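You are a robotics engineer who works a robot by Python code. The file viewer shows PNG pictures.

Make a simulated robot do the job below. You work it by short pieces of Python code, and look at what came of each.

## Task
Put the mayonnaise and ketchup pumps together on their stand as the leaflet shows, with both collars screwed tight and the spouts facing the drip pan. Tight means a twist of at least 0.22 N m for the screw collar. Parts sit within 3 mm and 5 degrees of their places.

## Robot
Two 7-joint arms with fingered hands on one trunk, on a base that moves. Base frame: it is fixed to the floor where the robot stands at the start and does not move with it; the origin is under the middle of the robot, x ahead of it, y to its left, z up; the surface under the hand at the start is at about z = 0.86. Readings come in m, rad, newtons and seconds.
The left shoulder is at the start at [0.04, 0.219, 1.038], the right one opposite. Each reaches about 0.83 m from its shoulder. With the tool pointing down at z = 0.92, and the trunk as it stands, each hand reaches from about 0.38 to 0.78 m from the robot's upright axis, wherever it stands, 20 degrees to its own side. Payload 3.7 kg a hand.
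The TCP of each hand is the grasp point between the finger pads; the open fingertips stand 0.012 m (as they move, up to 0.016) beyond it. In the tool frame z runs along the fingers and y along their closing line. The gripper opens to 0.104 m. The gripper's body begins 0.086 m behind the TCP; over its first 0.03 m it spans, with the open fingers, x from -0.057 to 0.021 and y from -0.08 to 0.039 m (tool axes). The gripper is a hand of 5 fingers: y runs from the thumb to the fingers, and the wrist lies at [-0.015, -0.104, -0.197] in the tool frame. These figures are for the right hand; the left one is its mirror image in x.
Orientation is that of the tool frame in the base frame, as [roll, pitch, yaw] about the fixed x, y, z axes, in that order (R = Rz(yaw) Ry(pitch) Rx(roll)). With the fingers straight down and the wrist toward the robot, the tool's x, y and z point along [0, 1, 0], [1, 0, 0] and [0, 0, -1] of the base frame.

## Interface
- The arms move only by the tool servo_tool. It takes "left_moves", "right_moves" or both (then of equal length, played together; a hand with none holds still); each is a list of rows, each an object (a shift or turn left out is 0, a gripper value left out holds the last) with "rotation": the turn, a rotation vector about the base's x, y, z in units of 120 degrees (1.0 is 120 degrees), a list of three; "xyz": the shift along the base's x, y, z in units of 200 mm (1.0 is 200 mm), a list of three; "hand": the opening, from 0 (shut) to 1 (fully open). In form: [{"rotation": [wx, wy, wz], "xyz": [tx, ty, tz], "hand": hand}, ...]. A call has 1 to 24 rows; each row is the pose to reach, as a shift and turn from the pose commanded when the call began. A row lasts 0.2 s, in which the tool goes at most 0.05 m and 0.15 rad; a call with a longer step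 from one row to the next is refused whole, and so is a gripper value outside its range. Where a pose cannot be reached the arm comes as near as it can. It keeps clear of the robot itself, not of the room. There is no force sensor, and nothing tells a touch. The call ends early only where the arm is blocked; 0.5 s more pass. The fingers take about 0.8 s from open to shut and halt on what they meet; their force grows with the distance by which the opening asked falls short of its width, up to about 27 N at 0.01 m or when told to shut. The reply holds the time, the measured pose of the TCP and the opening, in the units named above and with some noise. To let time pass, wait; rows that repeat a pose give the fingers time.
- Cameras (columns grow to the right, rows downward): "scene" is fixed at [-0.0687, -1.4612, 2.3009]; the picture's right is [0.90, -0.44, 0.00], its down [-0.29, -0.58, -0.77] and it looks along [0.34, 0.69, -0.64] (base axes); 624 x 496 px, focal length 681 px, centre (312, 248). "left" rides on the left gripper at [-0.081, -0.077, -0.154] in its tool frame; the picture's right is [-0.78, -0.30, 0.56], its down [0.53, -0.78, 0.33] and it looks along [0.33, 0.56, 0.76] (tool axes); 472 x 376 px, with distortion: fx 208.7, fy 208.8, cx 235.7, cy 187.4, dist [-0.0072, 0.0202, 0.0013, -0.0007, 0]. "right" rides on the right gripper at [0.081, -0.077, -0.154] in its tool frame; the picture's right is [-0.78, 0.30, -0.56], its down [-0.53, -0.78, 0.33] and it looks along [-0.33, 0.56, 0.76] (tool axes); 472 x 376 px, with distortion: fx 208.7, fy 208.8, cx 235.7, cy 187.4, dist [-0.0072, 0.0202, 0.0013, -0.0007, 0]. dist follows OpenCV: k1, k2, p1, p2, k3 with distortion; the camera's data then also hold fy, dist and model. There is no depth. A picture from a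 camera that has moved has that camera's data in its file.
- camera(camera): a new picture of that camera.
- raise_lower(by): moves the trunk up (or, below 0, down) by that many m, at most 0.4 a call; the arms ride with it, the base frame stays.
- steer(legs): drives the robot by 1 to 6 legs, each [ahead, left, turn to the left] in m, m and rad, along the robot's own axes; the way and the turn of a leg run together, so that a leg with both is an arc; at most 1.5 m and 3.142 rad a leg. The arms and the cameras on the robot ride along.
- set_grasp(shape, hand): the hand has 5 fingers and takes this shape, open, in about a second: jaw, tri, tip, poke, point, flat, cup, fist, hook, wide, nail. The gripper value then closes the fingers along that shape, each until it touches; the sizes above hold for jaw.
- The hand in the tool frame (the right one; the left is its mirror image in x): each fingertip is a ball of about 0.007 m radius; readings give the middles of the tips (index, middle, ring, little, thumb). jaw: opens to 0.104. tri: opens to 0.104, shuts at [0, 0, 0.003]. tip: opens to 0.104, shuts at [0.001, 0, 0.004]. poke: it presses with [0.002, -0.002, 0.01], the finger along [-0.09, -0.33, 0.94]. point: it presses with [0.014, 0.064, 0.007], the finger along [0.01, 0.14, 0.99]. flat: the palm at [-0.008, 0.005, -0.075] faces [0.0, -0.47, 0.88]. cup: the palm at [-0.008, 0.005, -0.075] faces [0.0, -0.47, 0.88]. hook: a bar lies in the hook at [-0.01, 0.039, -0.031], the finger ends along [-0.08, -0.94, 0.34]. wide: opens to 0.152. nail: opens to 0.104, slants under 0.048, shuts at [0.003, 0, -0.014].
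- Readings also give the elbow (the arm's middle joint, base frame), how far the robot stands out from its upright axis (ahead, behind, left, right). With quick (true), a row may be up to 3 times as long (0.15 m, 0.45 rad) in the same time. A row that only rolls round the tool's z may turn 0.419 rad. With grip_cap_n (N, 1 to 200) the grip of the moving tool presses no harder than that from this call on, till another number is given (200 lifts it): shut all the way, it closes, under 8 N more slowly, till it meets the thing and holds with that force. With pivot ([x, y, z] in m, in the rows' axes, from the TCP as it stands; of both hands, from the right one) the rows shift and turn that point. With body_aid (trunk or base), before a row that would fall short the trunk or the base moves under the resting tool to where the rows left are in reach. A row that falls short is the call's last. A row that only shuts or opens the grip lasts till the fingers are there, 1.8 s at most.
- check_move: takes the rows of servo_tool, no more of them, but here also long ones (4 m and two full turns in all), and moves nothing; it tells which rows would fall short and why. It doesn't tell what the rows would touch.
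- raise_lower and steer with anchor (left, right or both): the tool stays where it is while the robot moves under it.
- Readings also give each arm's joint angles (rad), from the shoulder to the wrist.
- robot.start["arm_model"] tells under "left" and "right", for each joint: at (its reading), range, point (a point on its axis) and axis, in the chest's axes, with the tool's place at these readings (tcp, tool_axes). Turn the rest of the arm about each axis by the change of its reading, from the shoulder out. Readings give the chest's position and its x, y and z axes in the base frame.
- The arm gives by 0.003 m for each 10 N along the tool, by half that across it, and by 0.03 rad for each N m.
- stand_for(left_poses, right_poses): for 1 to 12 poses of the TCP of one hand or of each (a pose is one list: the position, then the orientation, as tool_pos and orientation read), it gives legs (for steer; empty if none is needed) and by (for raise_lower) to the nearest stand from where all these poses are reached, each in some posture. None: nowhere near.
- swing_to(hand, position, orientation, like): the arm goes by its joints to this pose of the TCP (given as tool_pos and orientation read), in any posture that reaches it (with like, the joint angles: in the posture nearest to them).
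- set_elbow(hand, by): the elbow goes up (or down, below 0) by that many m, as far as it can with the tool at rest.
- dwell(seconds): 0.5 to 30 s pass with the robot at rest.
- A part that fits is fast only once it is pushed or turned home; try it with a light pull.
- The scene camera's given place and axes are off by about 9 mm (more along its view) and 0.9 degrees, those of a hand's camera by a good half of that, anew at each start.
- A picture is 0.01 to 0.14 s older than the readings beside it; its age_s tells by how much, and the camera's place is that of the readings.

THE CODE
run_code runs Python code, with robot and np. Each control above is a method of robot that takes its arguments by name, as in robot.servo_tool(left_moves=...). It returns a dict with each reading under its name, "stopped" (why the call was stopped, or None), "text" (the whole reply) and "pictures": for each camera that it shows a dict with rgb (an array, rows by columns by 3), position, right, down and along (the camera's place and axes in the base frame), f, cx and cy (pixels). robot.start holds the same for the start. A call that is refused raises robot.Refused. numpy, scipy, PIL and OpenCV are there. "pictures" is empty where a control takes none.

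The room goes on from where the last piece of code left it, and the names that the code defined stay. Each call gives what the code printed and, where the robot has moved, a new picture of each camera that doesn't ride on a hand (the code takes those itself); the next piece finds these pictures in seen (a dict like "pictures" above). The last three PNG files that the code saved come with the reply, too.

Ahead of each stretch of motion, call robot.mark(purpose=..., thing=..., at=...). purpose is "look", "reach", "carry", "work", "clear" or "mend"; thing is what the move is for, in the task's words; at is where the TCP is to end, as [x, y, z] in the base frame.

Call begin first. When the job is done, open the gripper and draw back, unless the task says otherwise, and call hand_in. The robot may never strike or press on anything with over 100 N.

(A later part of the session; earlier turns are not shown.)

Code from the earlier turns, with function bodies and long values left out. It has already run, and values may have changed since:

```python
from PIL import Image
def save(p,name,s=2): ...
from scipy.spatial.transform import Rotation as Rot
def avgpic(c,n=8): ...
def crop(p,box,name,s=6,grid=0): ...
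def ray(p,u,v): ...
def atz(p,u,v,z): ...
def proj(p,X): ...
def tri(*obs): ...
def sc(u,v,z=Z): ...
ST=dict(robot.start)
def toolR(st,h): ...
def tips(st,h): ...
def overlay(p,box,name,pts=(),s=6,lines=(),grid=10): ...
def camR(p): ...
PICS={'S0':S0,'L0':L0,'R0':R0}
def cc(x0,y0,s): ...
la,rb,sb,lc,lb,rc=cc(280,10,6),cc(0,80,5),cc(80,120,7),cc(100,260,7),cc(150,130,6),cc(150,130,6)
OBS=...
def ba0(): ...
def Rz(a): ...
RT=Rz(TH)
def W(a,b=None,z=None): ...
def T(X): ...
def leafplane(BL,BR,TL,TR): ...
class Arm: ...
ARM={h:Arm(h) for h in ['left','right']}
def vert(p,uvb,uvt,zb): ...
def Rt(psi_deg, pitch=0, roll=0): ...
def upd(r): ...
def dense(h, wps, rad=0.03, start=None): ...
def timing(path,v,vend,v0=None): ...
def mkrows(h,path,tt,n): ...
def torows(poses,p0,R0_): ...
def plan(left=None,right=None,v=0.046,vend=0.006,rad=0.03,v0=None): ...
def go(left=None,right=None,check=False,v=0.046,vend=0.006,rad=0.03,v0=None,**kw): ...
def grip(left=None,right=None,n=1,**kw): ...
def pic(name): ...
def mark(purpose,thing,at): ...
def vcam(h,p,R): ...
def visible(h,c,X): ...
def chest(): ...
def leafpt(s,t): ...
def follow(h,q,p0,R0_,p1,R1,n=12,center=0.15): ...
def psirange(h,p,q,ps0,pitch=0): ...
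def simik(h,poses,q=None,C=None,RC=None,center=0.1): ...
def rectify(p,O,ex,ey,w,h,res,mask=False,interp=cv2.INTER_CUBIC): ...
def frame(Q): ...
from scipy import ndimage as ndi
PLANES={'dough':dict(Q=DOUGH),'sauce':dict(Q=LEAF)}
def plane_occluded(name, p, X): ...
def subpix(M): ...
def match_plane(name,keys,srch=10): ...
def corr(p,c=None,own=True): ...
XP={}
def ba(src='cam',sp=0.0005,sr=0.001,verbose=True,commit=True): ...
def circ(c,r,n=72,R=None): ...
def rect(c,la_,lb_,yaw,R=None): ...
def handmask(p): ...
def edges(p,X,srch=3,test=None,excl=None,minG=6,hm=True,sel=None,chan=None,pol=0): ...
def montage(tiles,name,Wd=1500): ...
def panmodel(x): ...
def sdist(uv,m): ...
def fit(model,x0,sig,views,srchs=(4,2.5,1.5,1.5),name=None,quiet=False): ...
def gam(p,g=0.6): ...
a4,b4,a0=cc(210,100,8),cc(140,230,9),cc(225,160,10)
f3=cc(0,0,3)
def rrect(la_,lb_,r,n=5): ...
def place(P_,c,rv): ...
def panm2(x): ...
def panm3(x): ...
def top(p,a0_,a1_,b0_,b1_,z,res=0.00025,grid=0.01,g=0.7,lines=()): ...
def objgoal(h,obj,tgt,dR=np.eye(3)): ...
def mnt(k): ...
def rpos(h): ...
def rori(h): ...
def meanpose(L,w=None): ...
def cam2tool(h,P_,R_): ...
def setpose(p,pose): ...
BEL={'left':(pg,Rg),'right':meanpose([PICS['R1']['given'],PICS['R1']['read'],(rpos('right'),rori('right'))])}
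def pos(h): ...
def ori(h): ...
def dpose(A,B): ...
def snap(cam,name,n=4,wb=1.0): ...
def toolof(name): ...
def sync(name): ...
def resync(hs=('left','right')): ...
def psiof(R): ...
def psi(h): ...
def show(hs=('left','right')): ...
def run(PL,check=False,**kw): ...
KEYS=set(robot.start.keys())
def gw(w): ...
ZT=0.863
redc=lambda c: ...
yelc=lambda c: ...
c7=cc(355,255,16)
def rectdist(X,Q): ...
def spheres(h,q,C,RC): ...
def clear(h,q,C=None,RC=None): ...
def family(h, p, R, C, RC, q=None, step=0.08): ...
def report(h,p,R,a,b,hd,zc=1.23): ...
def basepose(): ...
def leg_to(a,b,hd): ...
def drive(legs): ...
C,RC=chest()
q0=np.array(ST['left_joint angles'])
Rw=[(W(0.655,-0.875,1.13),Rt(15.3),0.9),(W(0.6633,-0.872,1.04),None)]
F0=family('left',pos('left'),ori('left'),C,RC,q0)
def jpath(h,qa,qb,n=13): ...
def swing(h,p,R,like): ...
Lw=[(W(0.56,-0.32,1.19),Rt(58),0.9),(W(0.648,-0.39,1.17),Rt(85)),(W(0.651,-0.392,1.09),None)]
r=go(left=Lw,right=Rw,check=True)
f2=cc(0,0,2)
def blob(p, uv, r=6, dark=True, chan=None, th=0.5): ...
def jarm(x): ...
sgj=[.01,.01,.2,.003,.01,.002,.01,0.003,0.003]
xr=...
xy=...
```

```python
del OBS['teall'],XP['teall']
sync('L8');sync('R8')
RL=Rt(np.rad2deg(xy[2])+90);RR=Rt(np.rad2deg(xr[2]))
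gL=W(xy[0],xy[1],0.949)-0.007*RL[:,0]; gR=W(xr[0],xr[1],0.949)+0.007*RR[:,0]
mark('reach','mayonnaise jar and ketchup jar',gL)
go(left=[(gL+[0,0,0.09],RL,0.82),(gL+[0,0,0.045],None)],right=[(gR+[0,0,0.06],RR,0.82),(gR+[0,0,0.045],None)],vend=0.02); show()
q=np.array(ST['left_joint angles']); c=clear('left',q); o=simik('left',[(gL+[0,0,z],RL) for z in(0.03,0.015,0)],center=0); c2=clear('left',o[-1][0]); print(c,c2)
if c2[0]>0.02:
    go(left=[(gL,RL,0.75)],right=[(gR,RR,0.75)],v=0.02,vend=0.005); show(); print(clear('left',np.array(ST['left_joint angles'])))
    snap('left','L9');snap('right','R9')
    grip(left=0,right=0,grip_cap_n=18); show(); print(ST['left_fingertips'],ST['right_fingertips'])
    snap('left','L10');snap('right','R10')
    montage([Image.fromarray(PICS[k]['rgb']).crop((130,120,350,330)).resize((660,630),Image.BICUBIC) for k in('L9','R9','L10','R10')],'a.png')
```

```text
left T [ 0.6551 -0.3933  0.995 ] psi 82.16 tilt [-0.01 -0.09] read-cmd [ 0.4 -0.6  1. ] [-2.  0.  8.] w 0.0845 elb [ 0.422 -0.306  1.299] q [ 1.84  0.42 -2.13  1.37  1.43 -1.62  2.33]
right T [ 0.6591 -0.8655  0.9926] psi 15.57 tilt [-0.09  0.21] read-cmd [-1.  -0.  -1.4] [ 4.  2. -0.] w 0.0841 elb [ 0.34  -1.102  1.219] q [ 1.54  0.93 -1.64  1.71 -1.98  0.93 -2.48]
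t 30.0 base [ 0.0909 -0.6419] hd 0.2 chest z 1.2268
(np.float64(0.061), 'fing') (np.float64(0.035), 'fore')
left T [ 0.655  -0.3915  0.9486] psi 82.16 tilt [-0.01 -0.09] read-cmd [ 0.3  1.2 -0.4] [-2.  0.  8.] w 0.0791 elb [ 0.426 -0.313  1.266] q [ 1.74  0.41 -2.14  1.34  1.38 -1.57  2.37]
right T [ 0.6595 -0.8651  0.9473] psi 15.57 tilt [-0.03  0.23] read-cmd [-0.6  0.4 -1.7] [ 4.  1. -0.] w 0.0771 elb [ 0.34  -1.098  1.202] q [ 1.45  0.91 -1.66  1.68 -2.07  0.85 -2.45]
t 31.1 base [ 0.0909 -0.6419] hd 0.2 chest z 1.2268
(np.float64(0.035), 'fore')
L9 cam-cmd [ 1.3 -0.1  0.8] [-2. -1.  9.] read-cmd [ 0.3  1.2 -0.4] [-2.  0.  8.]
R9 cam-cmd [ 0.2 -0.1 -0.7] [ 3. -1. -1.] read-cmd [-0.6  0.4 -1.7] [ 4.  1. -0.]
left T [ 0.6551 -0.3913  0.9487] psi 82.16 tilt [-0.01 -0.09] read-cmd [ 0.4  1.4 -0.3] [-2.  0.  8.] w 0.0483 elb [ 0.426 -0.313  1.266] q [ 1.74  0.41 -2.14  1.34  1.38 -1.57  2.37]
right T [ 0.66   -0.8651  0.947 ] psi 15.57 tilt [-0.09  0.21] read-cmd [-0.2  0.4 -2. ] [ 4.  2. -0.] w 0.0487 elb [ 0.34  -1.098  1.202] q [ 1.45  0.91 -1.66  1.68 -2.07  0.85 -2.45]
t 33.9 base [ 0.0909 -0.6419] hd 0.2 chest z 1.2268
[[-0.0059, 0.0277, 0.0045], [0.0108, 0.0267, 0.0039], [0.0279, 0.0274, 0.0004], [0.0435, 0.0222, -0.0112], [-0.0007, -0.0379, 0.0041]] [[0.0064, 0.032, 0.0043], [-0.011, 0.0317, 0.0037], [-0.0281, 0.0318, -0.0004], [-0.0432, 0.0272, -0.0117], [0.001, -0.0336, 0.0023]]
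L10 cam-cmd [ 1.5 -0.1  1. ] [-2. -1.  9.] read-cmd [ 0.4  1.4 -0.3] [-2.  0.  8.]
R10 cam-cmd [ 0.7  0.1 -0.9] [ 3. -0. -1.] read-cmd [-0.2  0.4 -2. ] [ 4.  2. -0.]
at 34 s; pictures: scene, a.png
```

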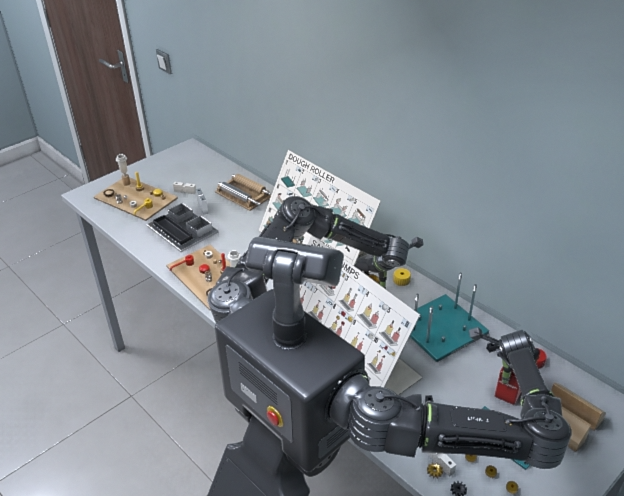

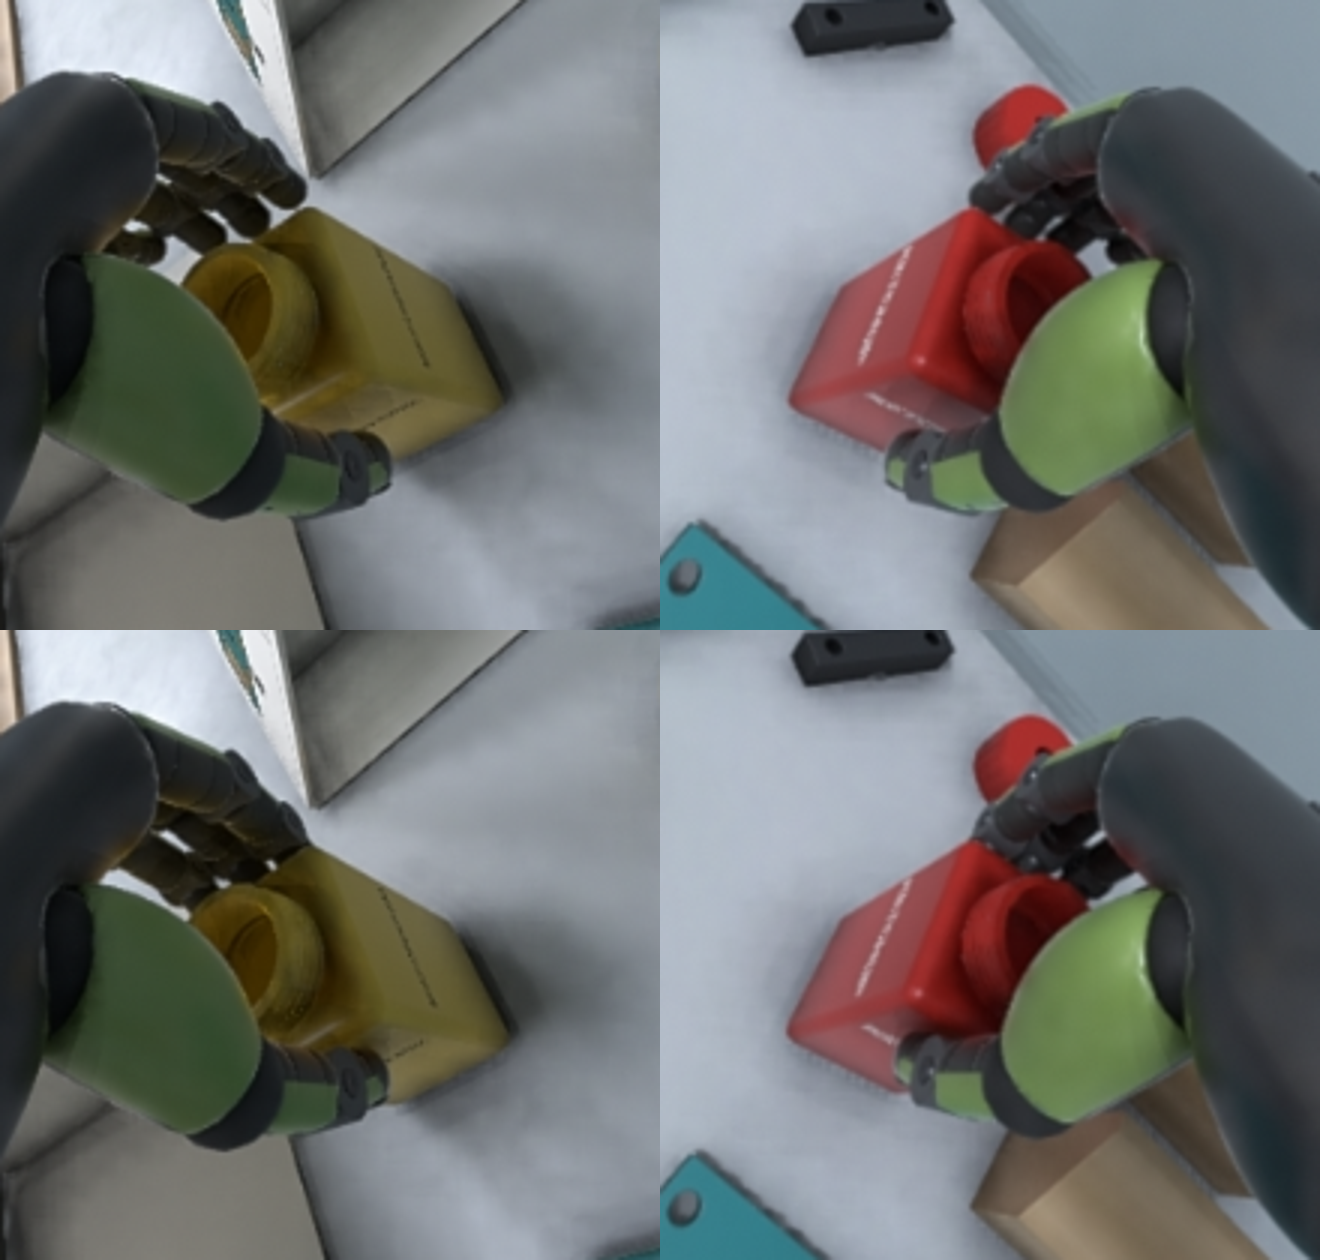

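```python
Lw=[(pos('left')+[0,0,0.2],None),(W(0.645,-0.44,1.24),Rt(55)),(W(0.63,-0.56,1.24),Rt(0))]
Rw=[(pos('right')+[0,0,0.15],None),(W(0.60,-0.885,1.24),Rt(0))]
PL=plan(left=Lw,right=Rw,v=0.04,rad=0.04,v0=0.006)
dmin=1
for p,R,g in PL['left']:
    X=p+np.array([[sx*0.03+0.007,sy*0.03,z] for sx in(-1,1) for sy in(-1,1) for z in(0,0.045,0.087)])@R.T; dmin=min(dmin,rectdist(X,PLANES['sauce']['Q']).min())
o=simik('left',PL['left']); print(dmin,[clear('left',q)[0] for q,k in o],np.round(o[-1][0],2))
r=run(PL,check=True)
if r['ok'] and dmin>0.04:
    mark('carry','mayonnaise jar and ketchup jar',W(0.5095,0.382,0.955))
    run(PL); show(); print(ST['left_fingertips'],ST['right_fingertips'])
    snap('left','L11');snap('right','R11')
    montage([Image.fromarray(PICS[k]['rgb']).resize((708,564),Image.BICUBIC) for k in('L11','R11')],'a.png')
```

```text
0.08119375941412084 [np.float64(0.04), np.float64(0.059), np.float64(0.071), np.float64(0.075), np.float64(0.076), np.float64(0.083), np.float64(0.101), np.float64(0.119), np.float64(0.13), np.float64(0.135), np.float64(0.132), np.float64(0.129), np.float64(0.127), np.float64(0.124), np.float64(0.122), np.float64(0.121), np.float64(0.12), np.float64(0.12), np.float64(0.12)] [ 2.1   0.48 -1.62  1.57  1.46 -1.47  1.1 ]
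19 rows: in reach
left T [ 0.6319 -0.5604  1.2413] psi 0.16 tilt [-0.49 -0.23] read-cmd [ 1.9 -0.4  1.3] [-4.  9.  3.] w 0.0454 elb [ 0.372 -0.298  1.394] q [ 2.17  0.46 -1.73  1.55  1.54 -1.4   1.1 ]
right T [ 0.6002 -0.8843  1.2385] psi -0.01 tilt [-0.26  0.23] read-cmd [ 0.2  0.7 -1.5] [ 4.  5. -0.] w 0.0475 elb [ 0.317 -1.101  1.32 ] q [ 2.02  0.93 -1.46  1.77 -1.69  1.54 -2.31]
t 38.6 base [ 0.0909 -0.6419] hd 0.2 chest z 1.2264
[[-0.0059, 0.0277, 0.0045], [0.0108, 0.0267, 0.0039], [0.0279, 0.0274, 0.0004], [0.0435, 0.0222, -0.0112], [-0.0007, -0.039, 0.0031]] [[0.0064, 0.032, 0.0043], [-0.011, 0.0317, 0.0037], [-0.0281, 0.0318, -0.0004], [-0.0432, 0.0272, -0.0117], [0.0007, -0.0341, 0.0036]]
L11 cam-cmd [ 2.2 -3.1  1.8] [-5.  8.  4.] read-cmd [ 1.9 -0.4  1.3] [-4.  9.  3.]
R11 cam-cmd [-1.4  0.7  0.1] [ 6.  3. -1.] read-cmd [ 0.2  0.7 -1.5] [ 4.  5. -0.]
at 39 s; pictures: scene, a.png
```

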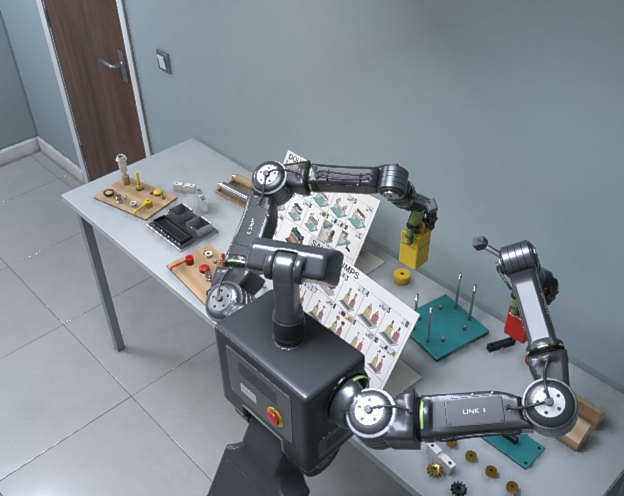

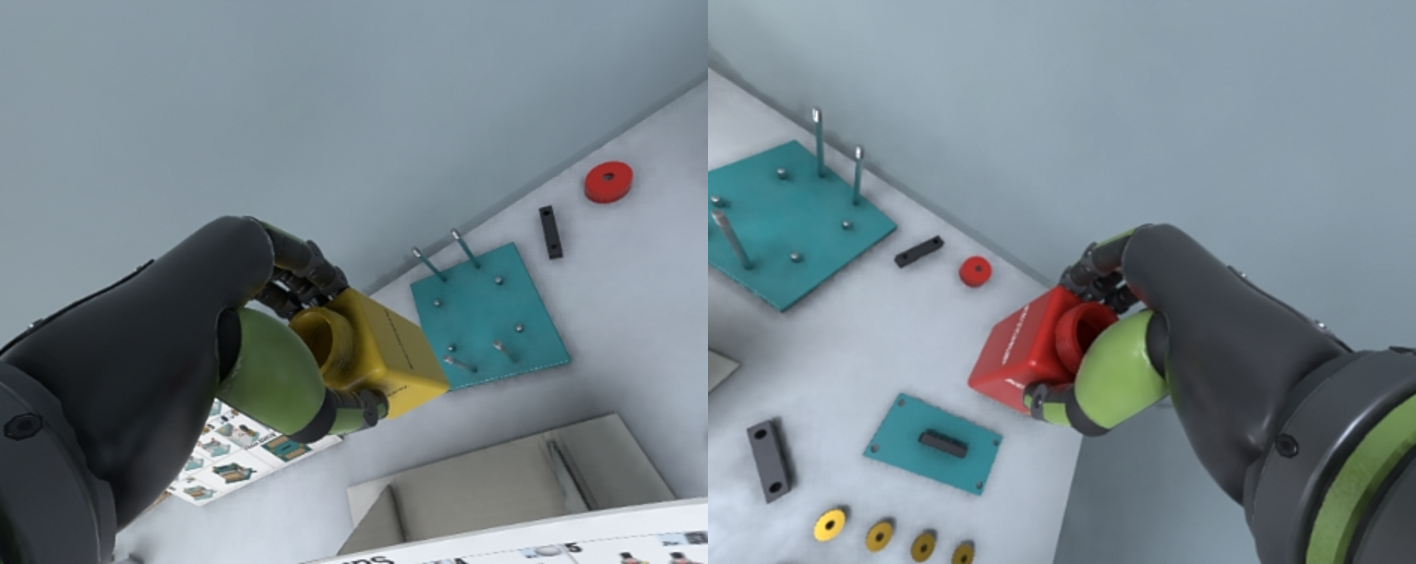

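```python
drive([leg_to(-0.03,0.334,0)]); show()
l=snap('left','L12'); rr=snap('right','R12'); snap('scene','S12'); save(l,'a.png',3); save(rr,'b.png',3)
```

```text
left T [0.5122 0.4501 1.2399] psi 0.05 tilt [-0.26  0.23] read-cmd [0. 0. 0.] [0. 0. 0.] w 0.0455 elb [0.253 0.714 1.392] q [ 2.18  0.46 -1.73  1.56  1.54 -1.4   1.1 ]
right T [0.4801 0.1261 1.2366] psi -0.07 tilt [-0.26  0.4 ] read-cmd [0. 0. 0.] [0. 0. 0.] w 0.0475 elb [ 0.197 -0.091  1.316] q [ 2.02  0.94 -1.46  1.77 -1.69  1.54 -2.31]
t 44.4 base [-0.0271  0.371 ] hd 0.0 chest z 1.2285
L12 cam-cmd [ 0.9 -1.7  2.5] [-2. -2. -1.] read-cmd [0. 0. 0.] [0. 0. 0.]
R12 cam-cmd [-1.2  0.3  3.5] [ 1. -1. -3.] read-cmd [0. 0. 0.] [0. 0. 0.]
at 44 s; pictures: scene, a.png, b.png
```

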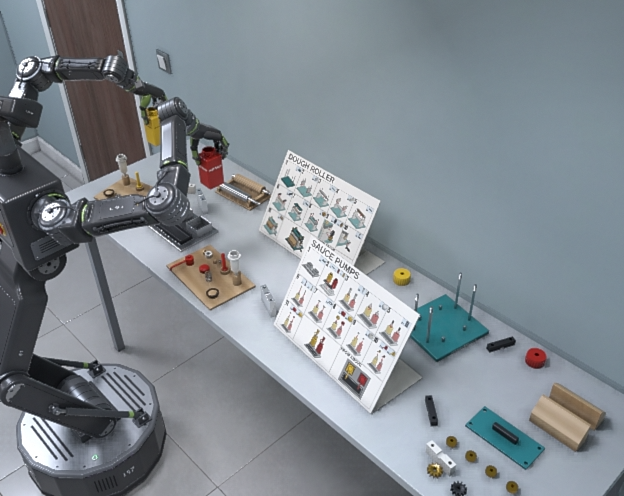

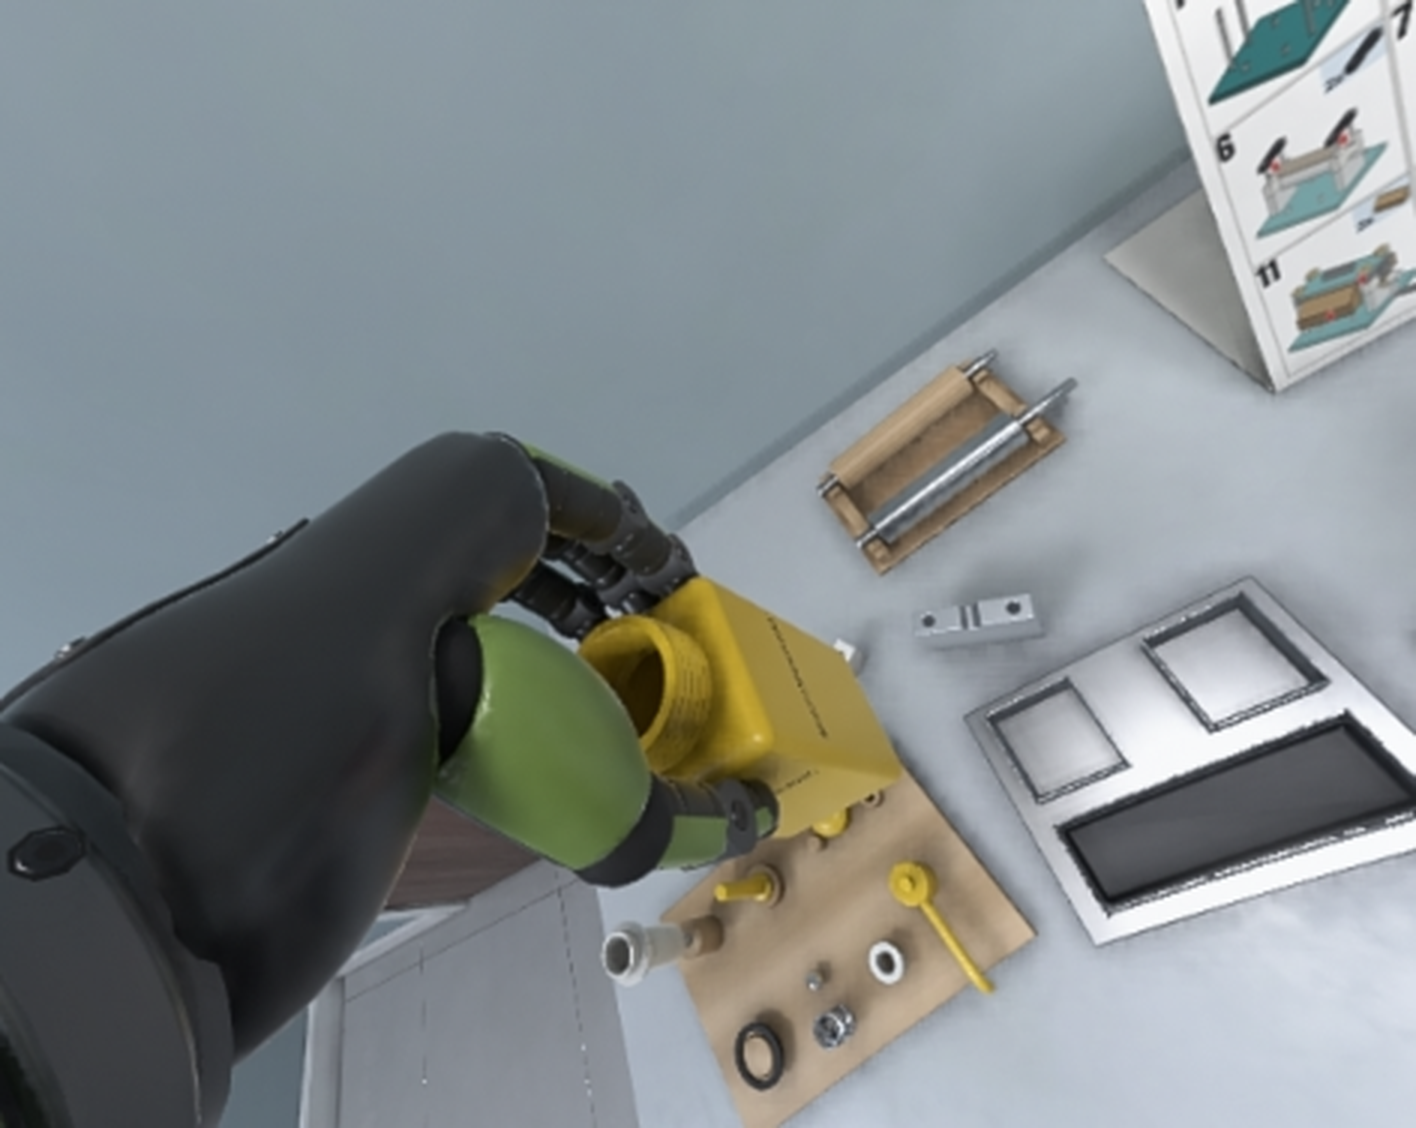

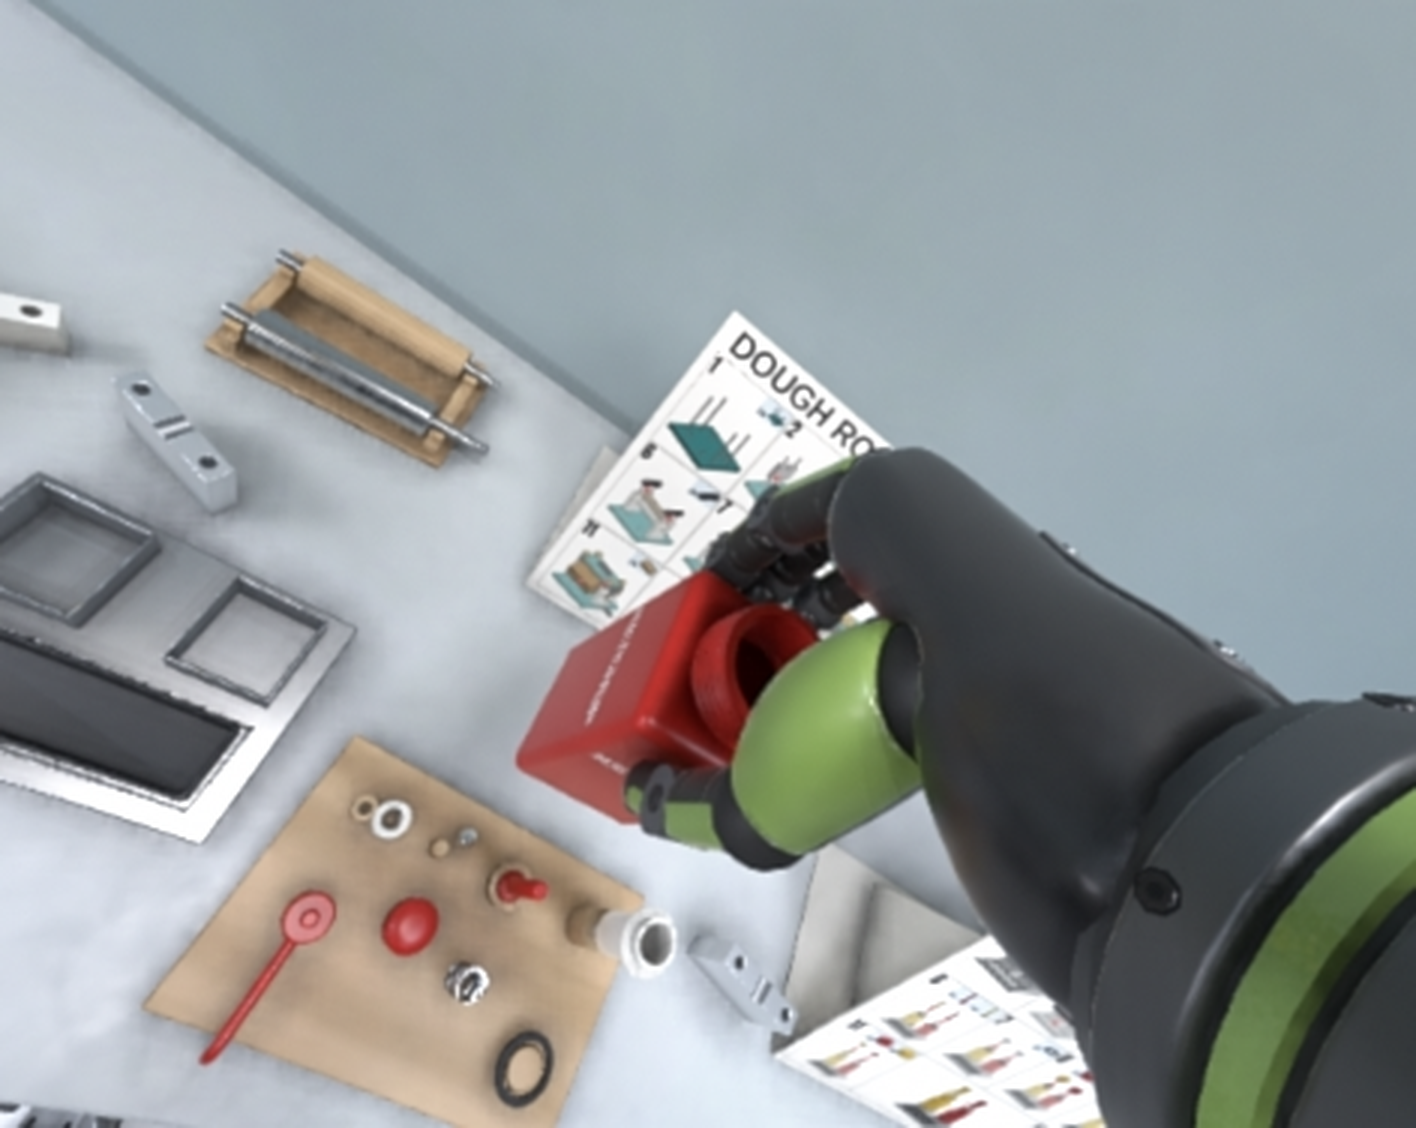

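```python
crop(gam(l,0.8),(300,180,472,325),'a.png',8,10)
crop(gam(rr,0.8),(0,115,130,290),'b.png',8,10)
crop(gam(l,0.8),(190,255,350,376),'c.png',9,10)
```

```text
at 44 s; pictures: a.png, b.png, c.png
```

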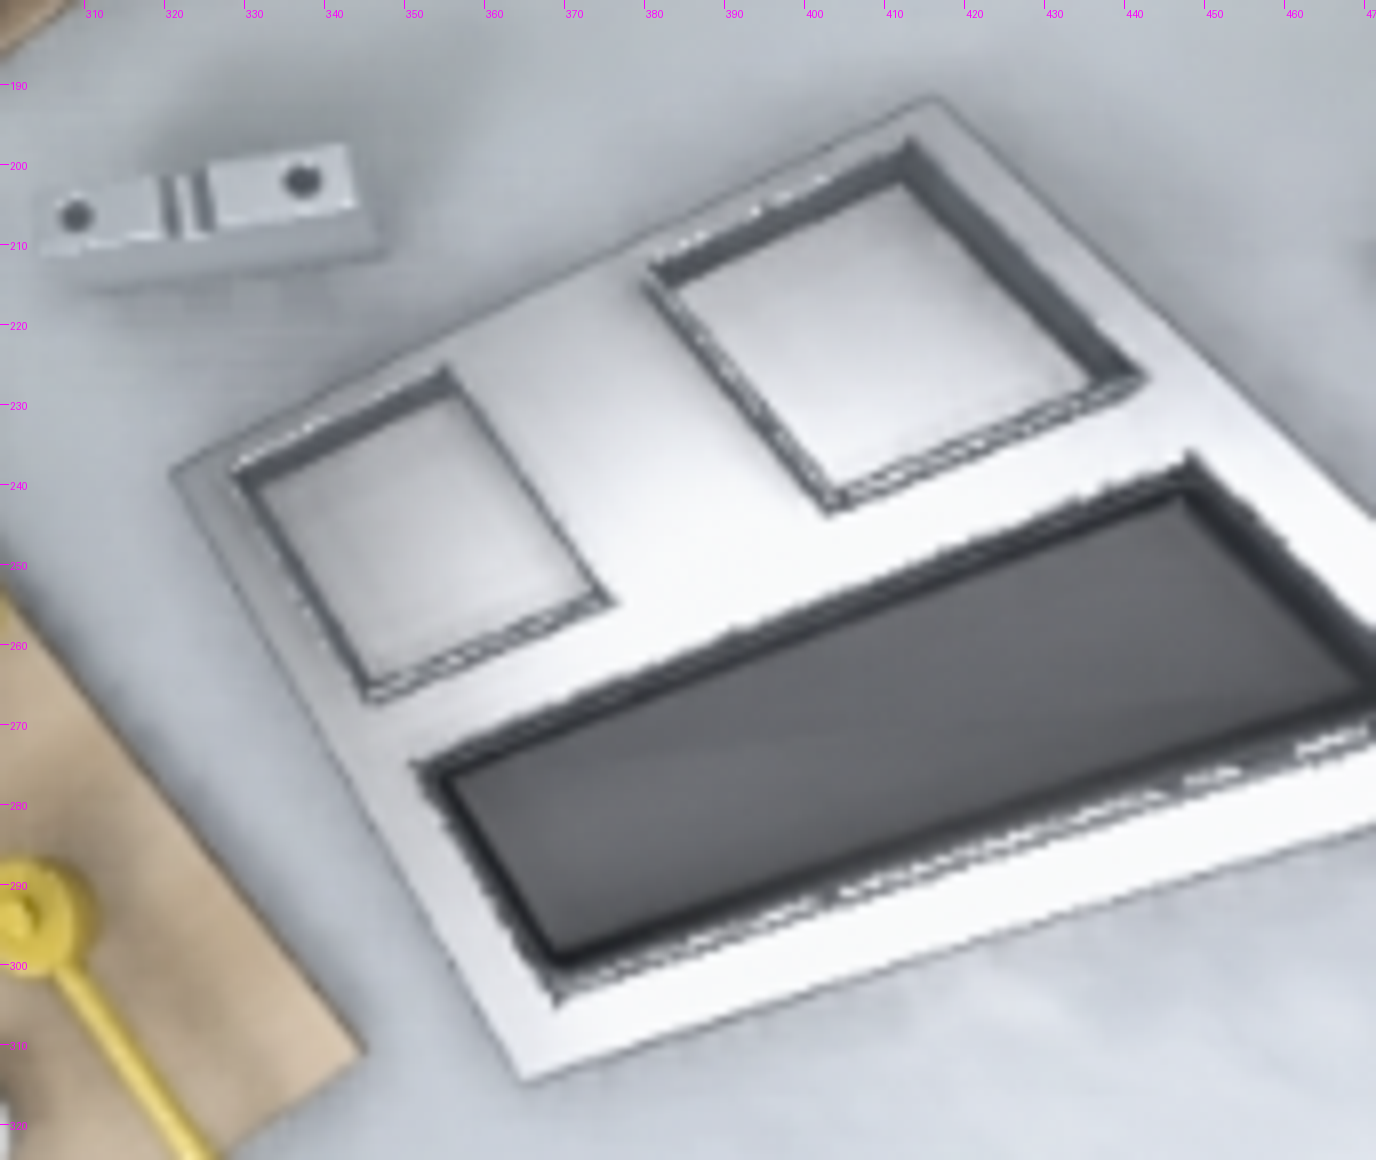

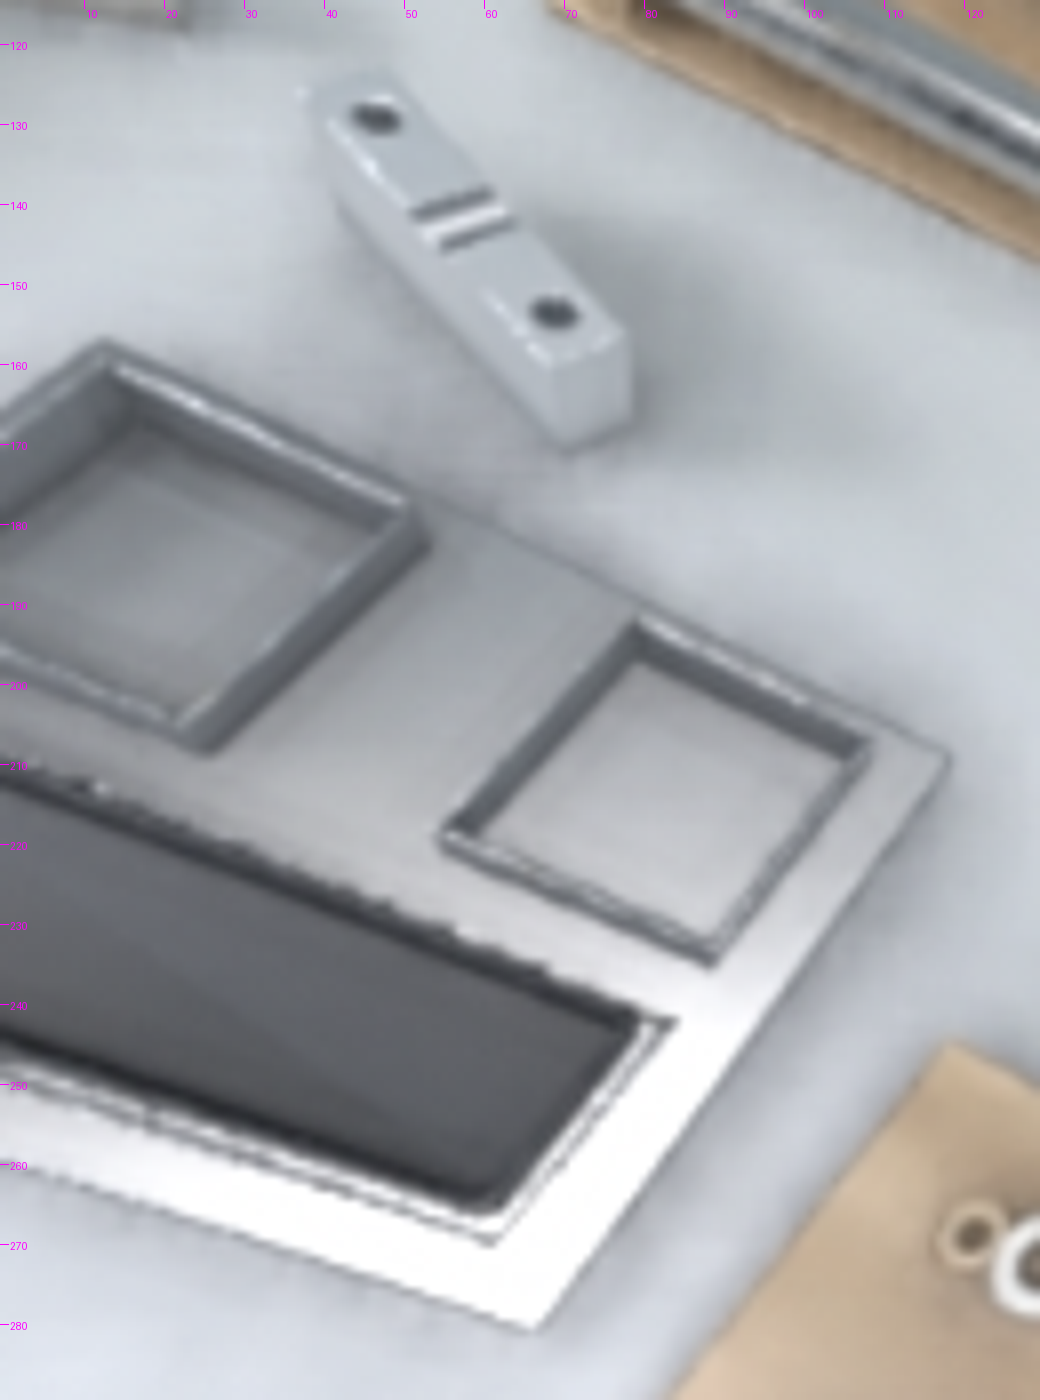

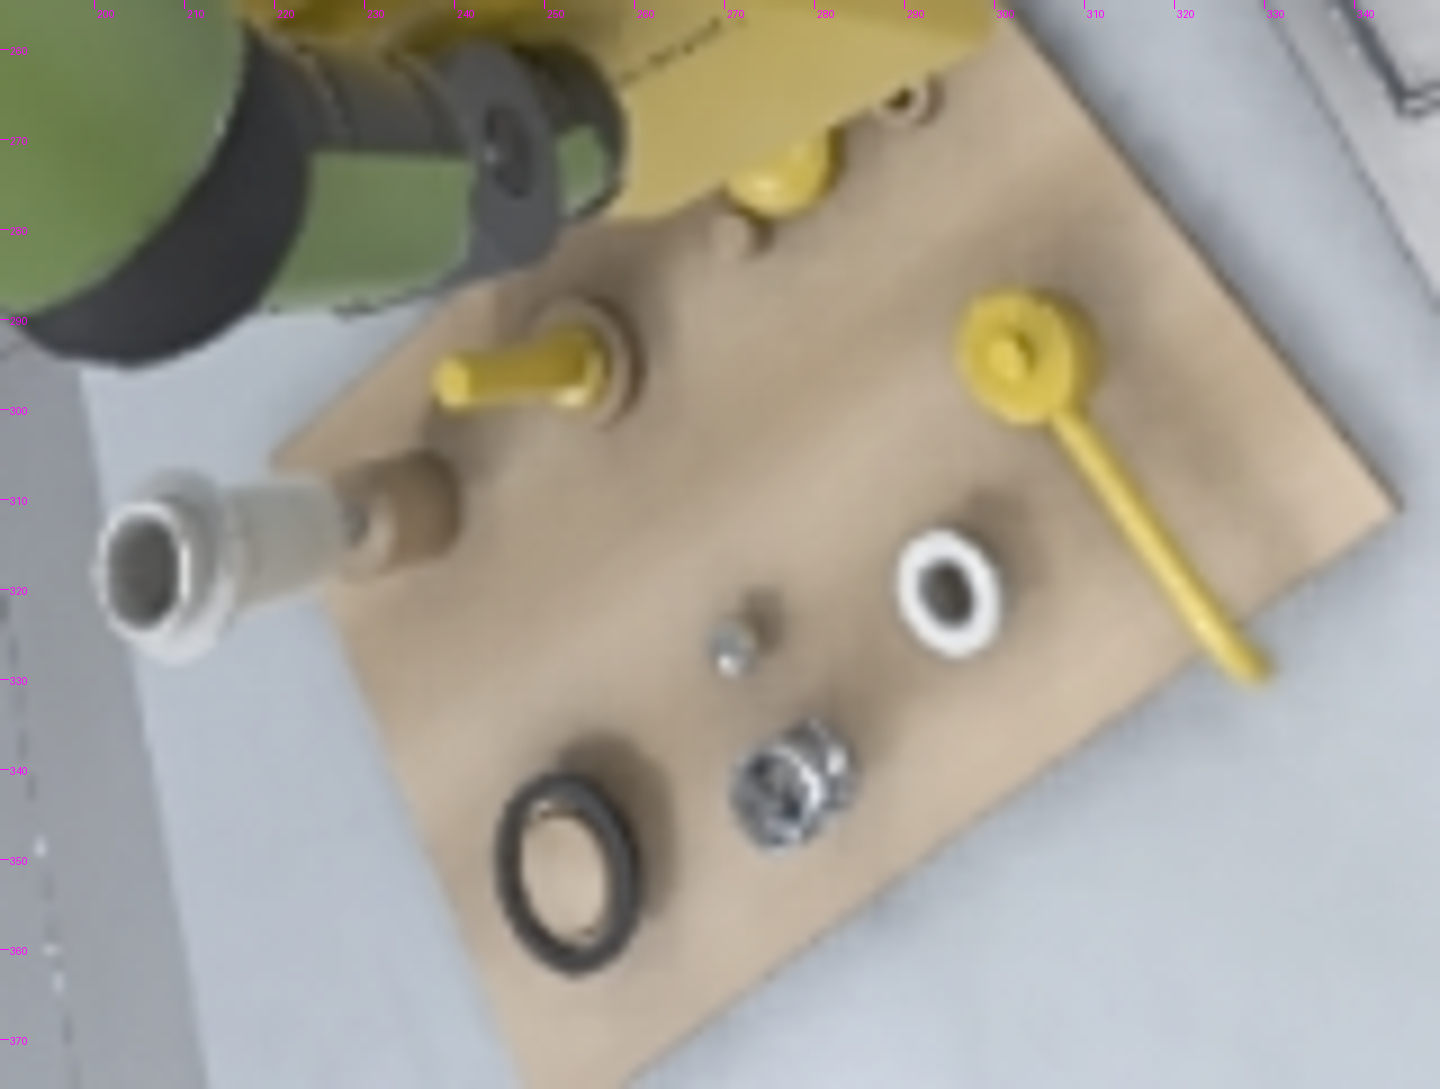

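```python
a12,b12,c12=cc(300,180,8),cc(0,115,8),cc(190,255,9)
def addobs(k,d):
    for n,uv in d.items(): OBS.setdefault(n,{})[k]=tuple(uv)
addobs('L12',{'standBR':a12(933,93),'standBL':a12(166,471),'standFL':a12(524,1085),'hole1':blob(PICS['L12'],a12(76,216),4),'hole2':blob(PICS['L12'],a12(302,181),5),
 'pkR_BR':a12(912,134),'pkR_FR':a12(1152,374),'pkR_BL':a12(646,257),'pkL_BR':a12(447,365),'pkL_FR':a12(620,603),'pkL_BL':a12(228,462),'yboardFR':c12(1400,508),'yring':c12(948,594),'ycyl':c12(142,571),'yball':c12(733,647),'ypiston':c12(452,384),'yspout':c12(1008,355),'dBL':f3(1275,392),'yboardBL':c12(270,462),'ygasket':c12(566,873)})
addobs('R12',{'standBR':b12(953,757),'standFR':b12(535,1336),'hole1':blob(PICS['R12'],b12(376,118),5),'hole2':blob(PICS['R12'],b12(554,313),5),'pkR_BR':b12(876,738),'pkR_BL':b12(638,608),'pkR_FL':b12(437,833),'pkR_FR':b12(714,962),
 'rboardBL':b12(950,1038),'rring':f3(391,818),'rpeg2':f3(364,808),'rboardFL':f3(143,1004),'dBL':f3(527,584),'rcyl':f3(654,944),'rpiston':f3(540,889),'rspout':f3(309,918),'rball':f3(467,837),'pkL_BR':b12(416,497),'pkL_FR':b12(178,738),'pkL_BL':b12(103,352),'rgasket':f3(524,1068)})
addobs('L0',{'hole1':blob(PICS['L0'],lb(393,472),4),'hole2':blob(PICS['L0'],lb(514,404),4),'pkL_BL':a0(106,736),'pkL_BR':a0(298,542),'ypiston':lc(445,415)})
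addobs('R0',{'rcyl':rb(831,768),'rgasket':rb(618,1157)})
addobs('L4',{'hole2':blob(PICS['L4'],f3(523,414),5),'yboardFR':b4(248,718)})
addobs('L6',{'yspout':f3(472,877)})
addobs('S0',{'yspout':sb(477,562),'ygasket':sb(202,507),'yboardFR':sb(461,699)})
OBS['yboardBL']['S0']=sb(325,388); del OBS['yboardBL']
for n in('pkR_FL',): OBS[n].pop('L0',None)
OBS['standBR'].pop('L1',None); OBS['standBL']['L0']=a0(103,765)
DK=['L0','L1','L2','L6','L7','L8','L12','R0','R1','R12','S1']
match_plane('dough',DK); ba('cam',sp=0.0007,sr=0.0014,verbose=False)
def resid(keys=None,th=0):
    for n,X in XP.items():
        o=[(k,np.round(proj(pic(k),X)-uv,1).tolist()) for k,uv in OBS[n].items() if (keys is None or k in keys) and np.abs(proj(pic(k),X)-uv).max()>=th]
        print(n,T(X),o)
resid(th=0.7)
```

```text
dough Counter({'R0': 88, 'S1': 83, 'L7': 64, 'L0': 43, 'L1': 30, 'R12': 17, 'L2': 16, 'L8': 15, 'L12': 12, 'L6': 3})
cam obs rms 0.5 pose chi2 16.3 n 78 cost 236.0
scene [ 0.0233 -0.0099  0.0123  0.002   0.001   0.002 ] +- [0.0012 0.0012 0.0012 0.0027 0.0026 0.0023]
left [ 0.0005  0.0044 -0.0001  0.0026  0.0012  0.0019] +- [0.0014 0.0012 0.0011 0.0008 0.0007 0.0009]
right [ 0.0027  0.0036  0.0088  0.0036 -0.001  -0.0069] +- [0.0017 0.0015 0.0013 0.0009 0.0009 0.001 ]
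rball [0.4505 0.0841 0.8773] []
rpeg [0.4375 0.0991 0.8823] []
rpiston [0.4323 0.0395 0.9452] []
rknob [0.3889 0.0929 0.882 ] []
g1 [0.6591 0.0486 0.871 ] []
g2 [ 0.704  -0.0345  0.9438] []
dBL [0.6576 0.1374 0.865 ] [('R12', [-0.8, -0.2])]
rboardFL [0.3172 0.204  0.8681] [('R12', [-0.2, 0.7])]
standFR [0.3944 0.231  0.8702] [('R12', [-0.0, -1.2])]
standFL [0.3946 0.4379 0.8705] [('L6', [-0.0, 0.9])]
rring [0.4422 0.1397 0.8852] []
rspout [0.3774 0.1542 0.9016] []
ycyl [0.4853 0.716  0.9936] []
yring [0.4239 0.5705 0.8839] []
yball [0.4288 0.6316 0.8805] []
standBR [0.5528 0.2302 0.8691] []
pkR_BR [0.5395 0.2474 0.9006] [('L1', [1.1, 0.3])]
pkR_BL [0.5387 0.3094 0.9021] [('L12', [-0.0, 1.2]), ('R12', [-0.9, 0.9])]
pkR_FL [0.476  0.3094 0.9013] []
pkR_FR [0.4766 0.2467 0.9001] [('R12', [0.3, -1.4])]
recFR [0.4059 0.2479 0.8731] []
recFL [0.4061 0.4237 0.8761] [('L0', [-0.6, -0.7])]
rboardBL [0.4849 0.1895 0.8678] []
rpeg2 [0.4426 0.159  0.8832] []
rcollar [ 0.813  -0.8612  0.8896] []
ycollar [ 0.8126 -0.3798  0.8891] []
bar1 [ 0.7654 -0.7507  0.8806] []
bar2 [ 0.8223 -0.7739  0.8784] []
tealc [ 0.795  -0.7195  0.8928] [('S6', [0.9, -0.3])]
tealb [ 0.8427 -0.5291  0.8795] []
tealh [ 0.5703 -0.8643  0.87  ] []
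tealh2 [ 0.5702 -1.024   0.868 ] []
dTR [ 0.801  -0.283   1.1255] []
dfoot [ 0.8441 -0.2811  0.8601] []
sfoot [ 0.5789 -0.2627  0.8614] []
standBL [0.5534 0.4392 0.8692] []
hole1 [0.614  0.4189 0.9198] []
hole2 [0.592  0.3634 0.9193] []
pkL_BR [0.5401 0.3603 0.8964] [('R12', [-0.2, 1.6])]
pkL_FR [0.4747 0.3593 0.8954] []
pkL_BL [0.5393 0.4209 0.9036] [('L12', [-0.4, 0.8])]
yboardFR [0.4093 0.4688 0.8686] []
ypiston [0.5011 0.6482 0.9454] []
yspout [0.4628 0.5281 0.898 ] []
ygasket [0.3977 0.6961 0.8828] []
rcyl [ 0.4258 -0.0294  0.9934] []
rgasket [ 0.336  -0.0208  0.8847] []
at 44 s; pictures: none, as the robot has not moved
```

```python
JW,JH,JN=0.0548,0.0962,0.1166
Qj=rrect(JW,JW,0.004); JB=np.r_[Qj,Qj+[0,0,JH]]
def jar6(x):
    return {'s':place(np.r_[JB,circ([0,0,JN],0.0195)],W(x[:3]),x[3:6]),'hole':place(circ([0,0,JN],0.016),W(x[:3]),x[3:6]),'neck':place(np.r_[circ([0,0,JN],0.0195),circ([0,0,JH+0.003],0.0205)],W(x[:3]),x[3:6])}
def carry(x,k0,k1):
    # pose x (T position, T rotation vector) seen in picture k0, riding with that camera to picture k1
    c3,c4=pic(k0),pic(k1); D=camR(c4)@camR(c3).T
    return np.r_[T(c4['position']+D@(W(x[:3])-c3['position'])),Rot.from_matrix(RT.T@D@RT@Rot.from_rotvec(x[3:6]).as_matrix()).as_rotvec()]
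def inhand(x,k):
    p,R=toolof(k); return R.T@(W(x[:3])-p),R.T@RT@Rot.from_rotvec(x[3:6]).as_matrix()
def fromhand(o,pose):
    return np.r_[T(pose[0]+pose[1]@o[0]),Rot.from_matrix(RT.T@pose[1]@o[1]).as_rotvec()]
oy=dict(chan=yelc,pol=1,test=lambda i,o:yelc(i)>25 and o.mean()>60); orr=dict(chan=redc,pol=1,test=lambda i,o:redc(i)>25 and o.mean()>60); oh=dict(pol=-1,chan=lambda c:c[...,0],maxs=2,minG=4)
for k,x,o in(('L9',xy,oy),('R9',xr,orr)):
    x9=fit(jar6,[x[0],x[1],0.864,0,0,x[2]],[.003,.003,.002,.002,.002,.03],[(pic(k),'s',o),(pic(k),'hole',oh)]); print(k,x[:3],inhand(x9,k)[0])
    if k=='L9': xy9=x9
    else: xr9=x9
xy12=fit(jar6,carry(xy9,'L9','L12'),[.004,.004,.001,.05,.05,.05],[(pic('L12'),'s',oy),(pic('L12'),'hole',oh)],srchs=(6,4,2.5,1.5,1.5),name='a.png'); print(inhand(xy12,'L12')[0])
xr12=fit(jar6,carry(xr9,'R9','R12'),[.004,.004,.001,.05,.05,.05],[(pic('R12'),'s',orr),(pic('R12'),'hole',oh)],name='b.png'); print(inhand(xr12,'R12')[0])
```

```text
fit [ 0.6478 -0.3929  0.8621  0.0012 -0.0008 -0.1428] 
 +- [0.0002 0.0002 0.0005 0.0019 0.0017 0.0083]
   [('L9', 's', 109, 0.12), ('L9', 'hole', 29, 0.47)]
L9 [ 0.6478 -0.3917 -0.1445] [ 0.0073 -0.0014  0.0871]
fit [ 0.6628 -0.8733  0.8642 -0.0014  0.0008  0.2794] 
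 +- [0.0002 0.0001 0.0005 0.0014 0.0017 0.0072]
   [('R9', 's', 129, 0.1), ('R9', 'hole', 35, 0.09)]
R9 [ 0.662  -0.8722  0.272 ] [-0.0085  0.0005  0.084 ]
fit [ 0.5058  0.4554  1.1546 -0.0135  0.0031 -1.5376] 
 +- [0.0002 0.0002 0.0008 0.0054 0.0034 0.0057]
   [('L12', 's', 129, 0.09), ('L12', 'hole', 14, 0.04)]
[ 0.0061 -0.0067  0.0864]
fit [ 0.4783  0.1174  1.1552  0.0014  0.009  -0.0338] 
 +- [0.0002 0.0002 0.0008 0.0025 0.0041 0.0058]
   [('R12', 's', 129, 0.07), ('R12', 'hole', 21, 0.04)]
[-0.0084 -0.0012  0.0835]
at 44 s; pictures: a.png, b.png
```

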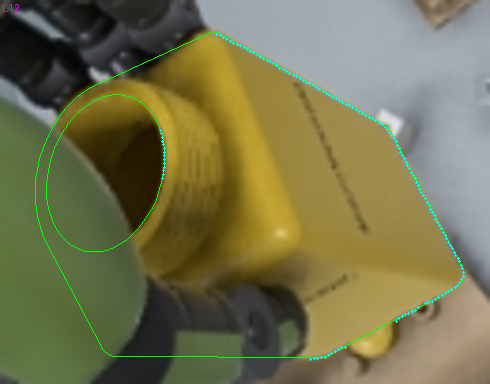

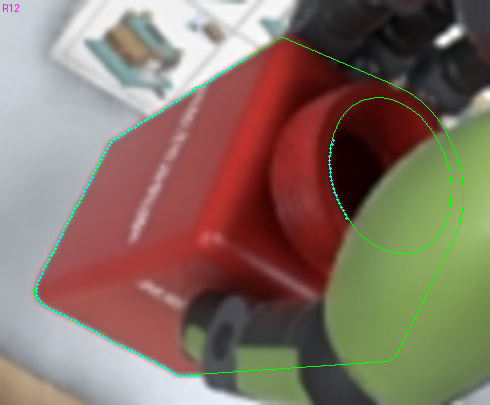

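```python
def nyaw(x,k):
    R=Rot.from_rotvec(x[3:6])*Rot.from_euler('z',k*np.pi/2); return np.r_[x[:3],R.as_rotvec()]
xy12=nyaw(xy12,1); print(xy12)
def goalfor(o,tgtT,Robj=np.eye(3)):
    # tool pose that puts a held thing (in-hand pose o) at tgtT with orientation Robj (table frame)
    R=RT@Robj@o[1].T; return W(tgtT)-R@o[0],R
oY=inhand(xy12,'L12'); oR=inhand(xr12,'R12'); sync('L12'); sync('R12')
PKL=np.array([0.508,0.3905]); PKR=np.array([0.508,0.278])
pg,Rg=goalfor(oY,[*PKL,0.910]); print(T(pg),psiof(Rg))
mark('carry','mayonnaise jar',pg-[0,0,0.04])
go(left=[(pg+[0,0,0.08],Rg),(pg,None)],rad=0.05); show()
l=snap('left','L13'); rr=snap('right','R13')
crop(gam(l,0.8),(170,100,420,330),'a.png',6,10); crop(rr,(0,60,220,300),'b.png',4,10)
```

```text
[ 0.5058  0.4554  1.1546 -0.0066  0.0106  0.0332]
[0.5139 0.3835 0.9964] -1.851686245699537
left T [0.5116 0.3855 0.995 ] psi -1.84 tilt [0.11 0.51] read-cmd [-2.2  2.  -1.4] [0. 6. 0.] w 0.0454 elb [0.319 0.666 1.288] q [ 1.79  0.3  -1.96  1.69  1.06 -1.14  1.56]
right T [0.4798 0.1265 1.2388] psi -0.12 tilt [-0.26  0.4 ] read-cmd [-0.1  1.2  0. ] [ 1.  1. -0.] w 0.0477 elb [ 0.197 -0.088  1.318] q [ 2.02  0.94 -1.46  1.77 -1.69  1.54 -2.31]
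t 47.2 base [-0.027   0.3709] hd 0.0 chest z 1.227
L13 cam-cmd [-0.5 -0.6 -1.4] [-1.  6.  1.] read-cmd [-2.2  2.  -1.4] [0. 6. 0.]
R13 cam-cmd [1.3 1.3 1.5] [ 0. -2. -2.] read-cmd [-0.1  1.2  0. ] [ 1.  1. -0.]
at 47 s; pictures: scene, a.png, b.png
```

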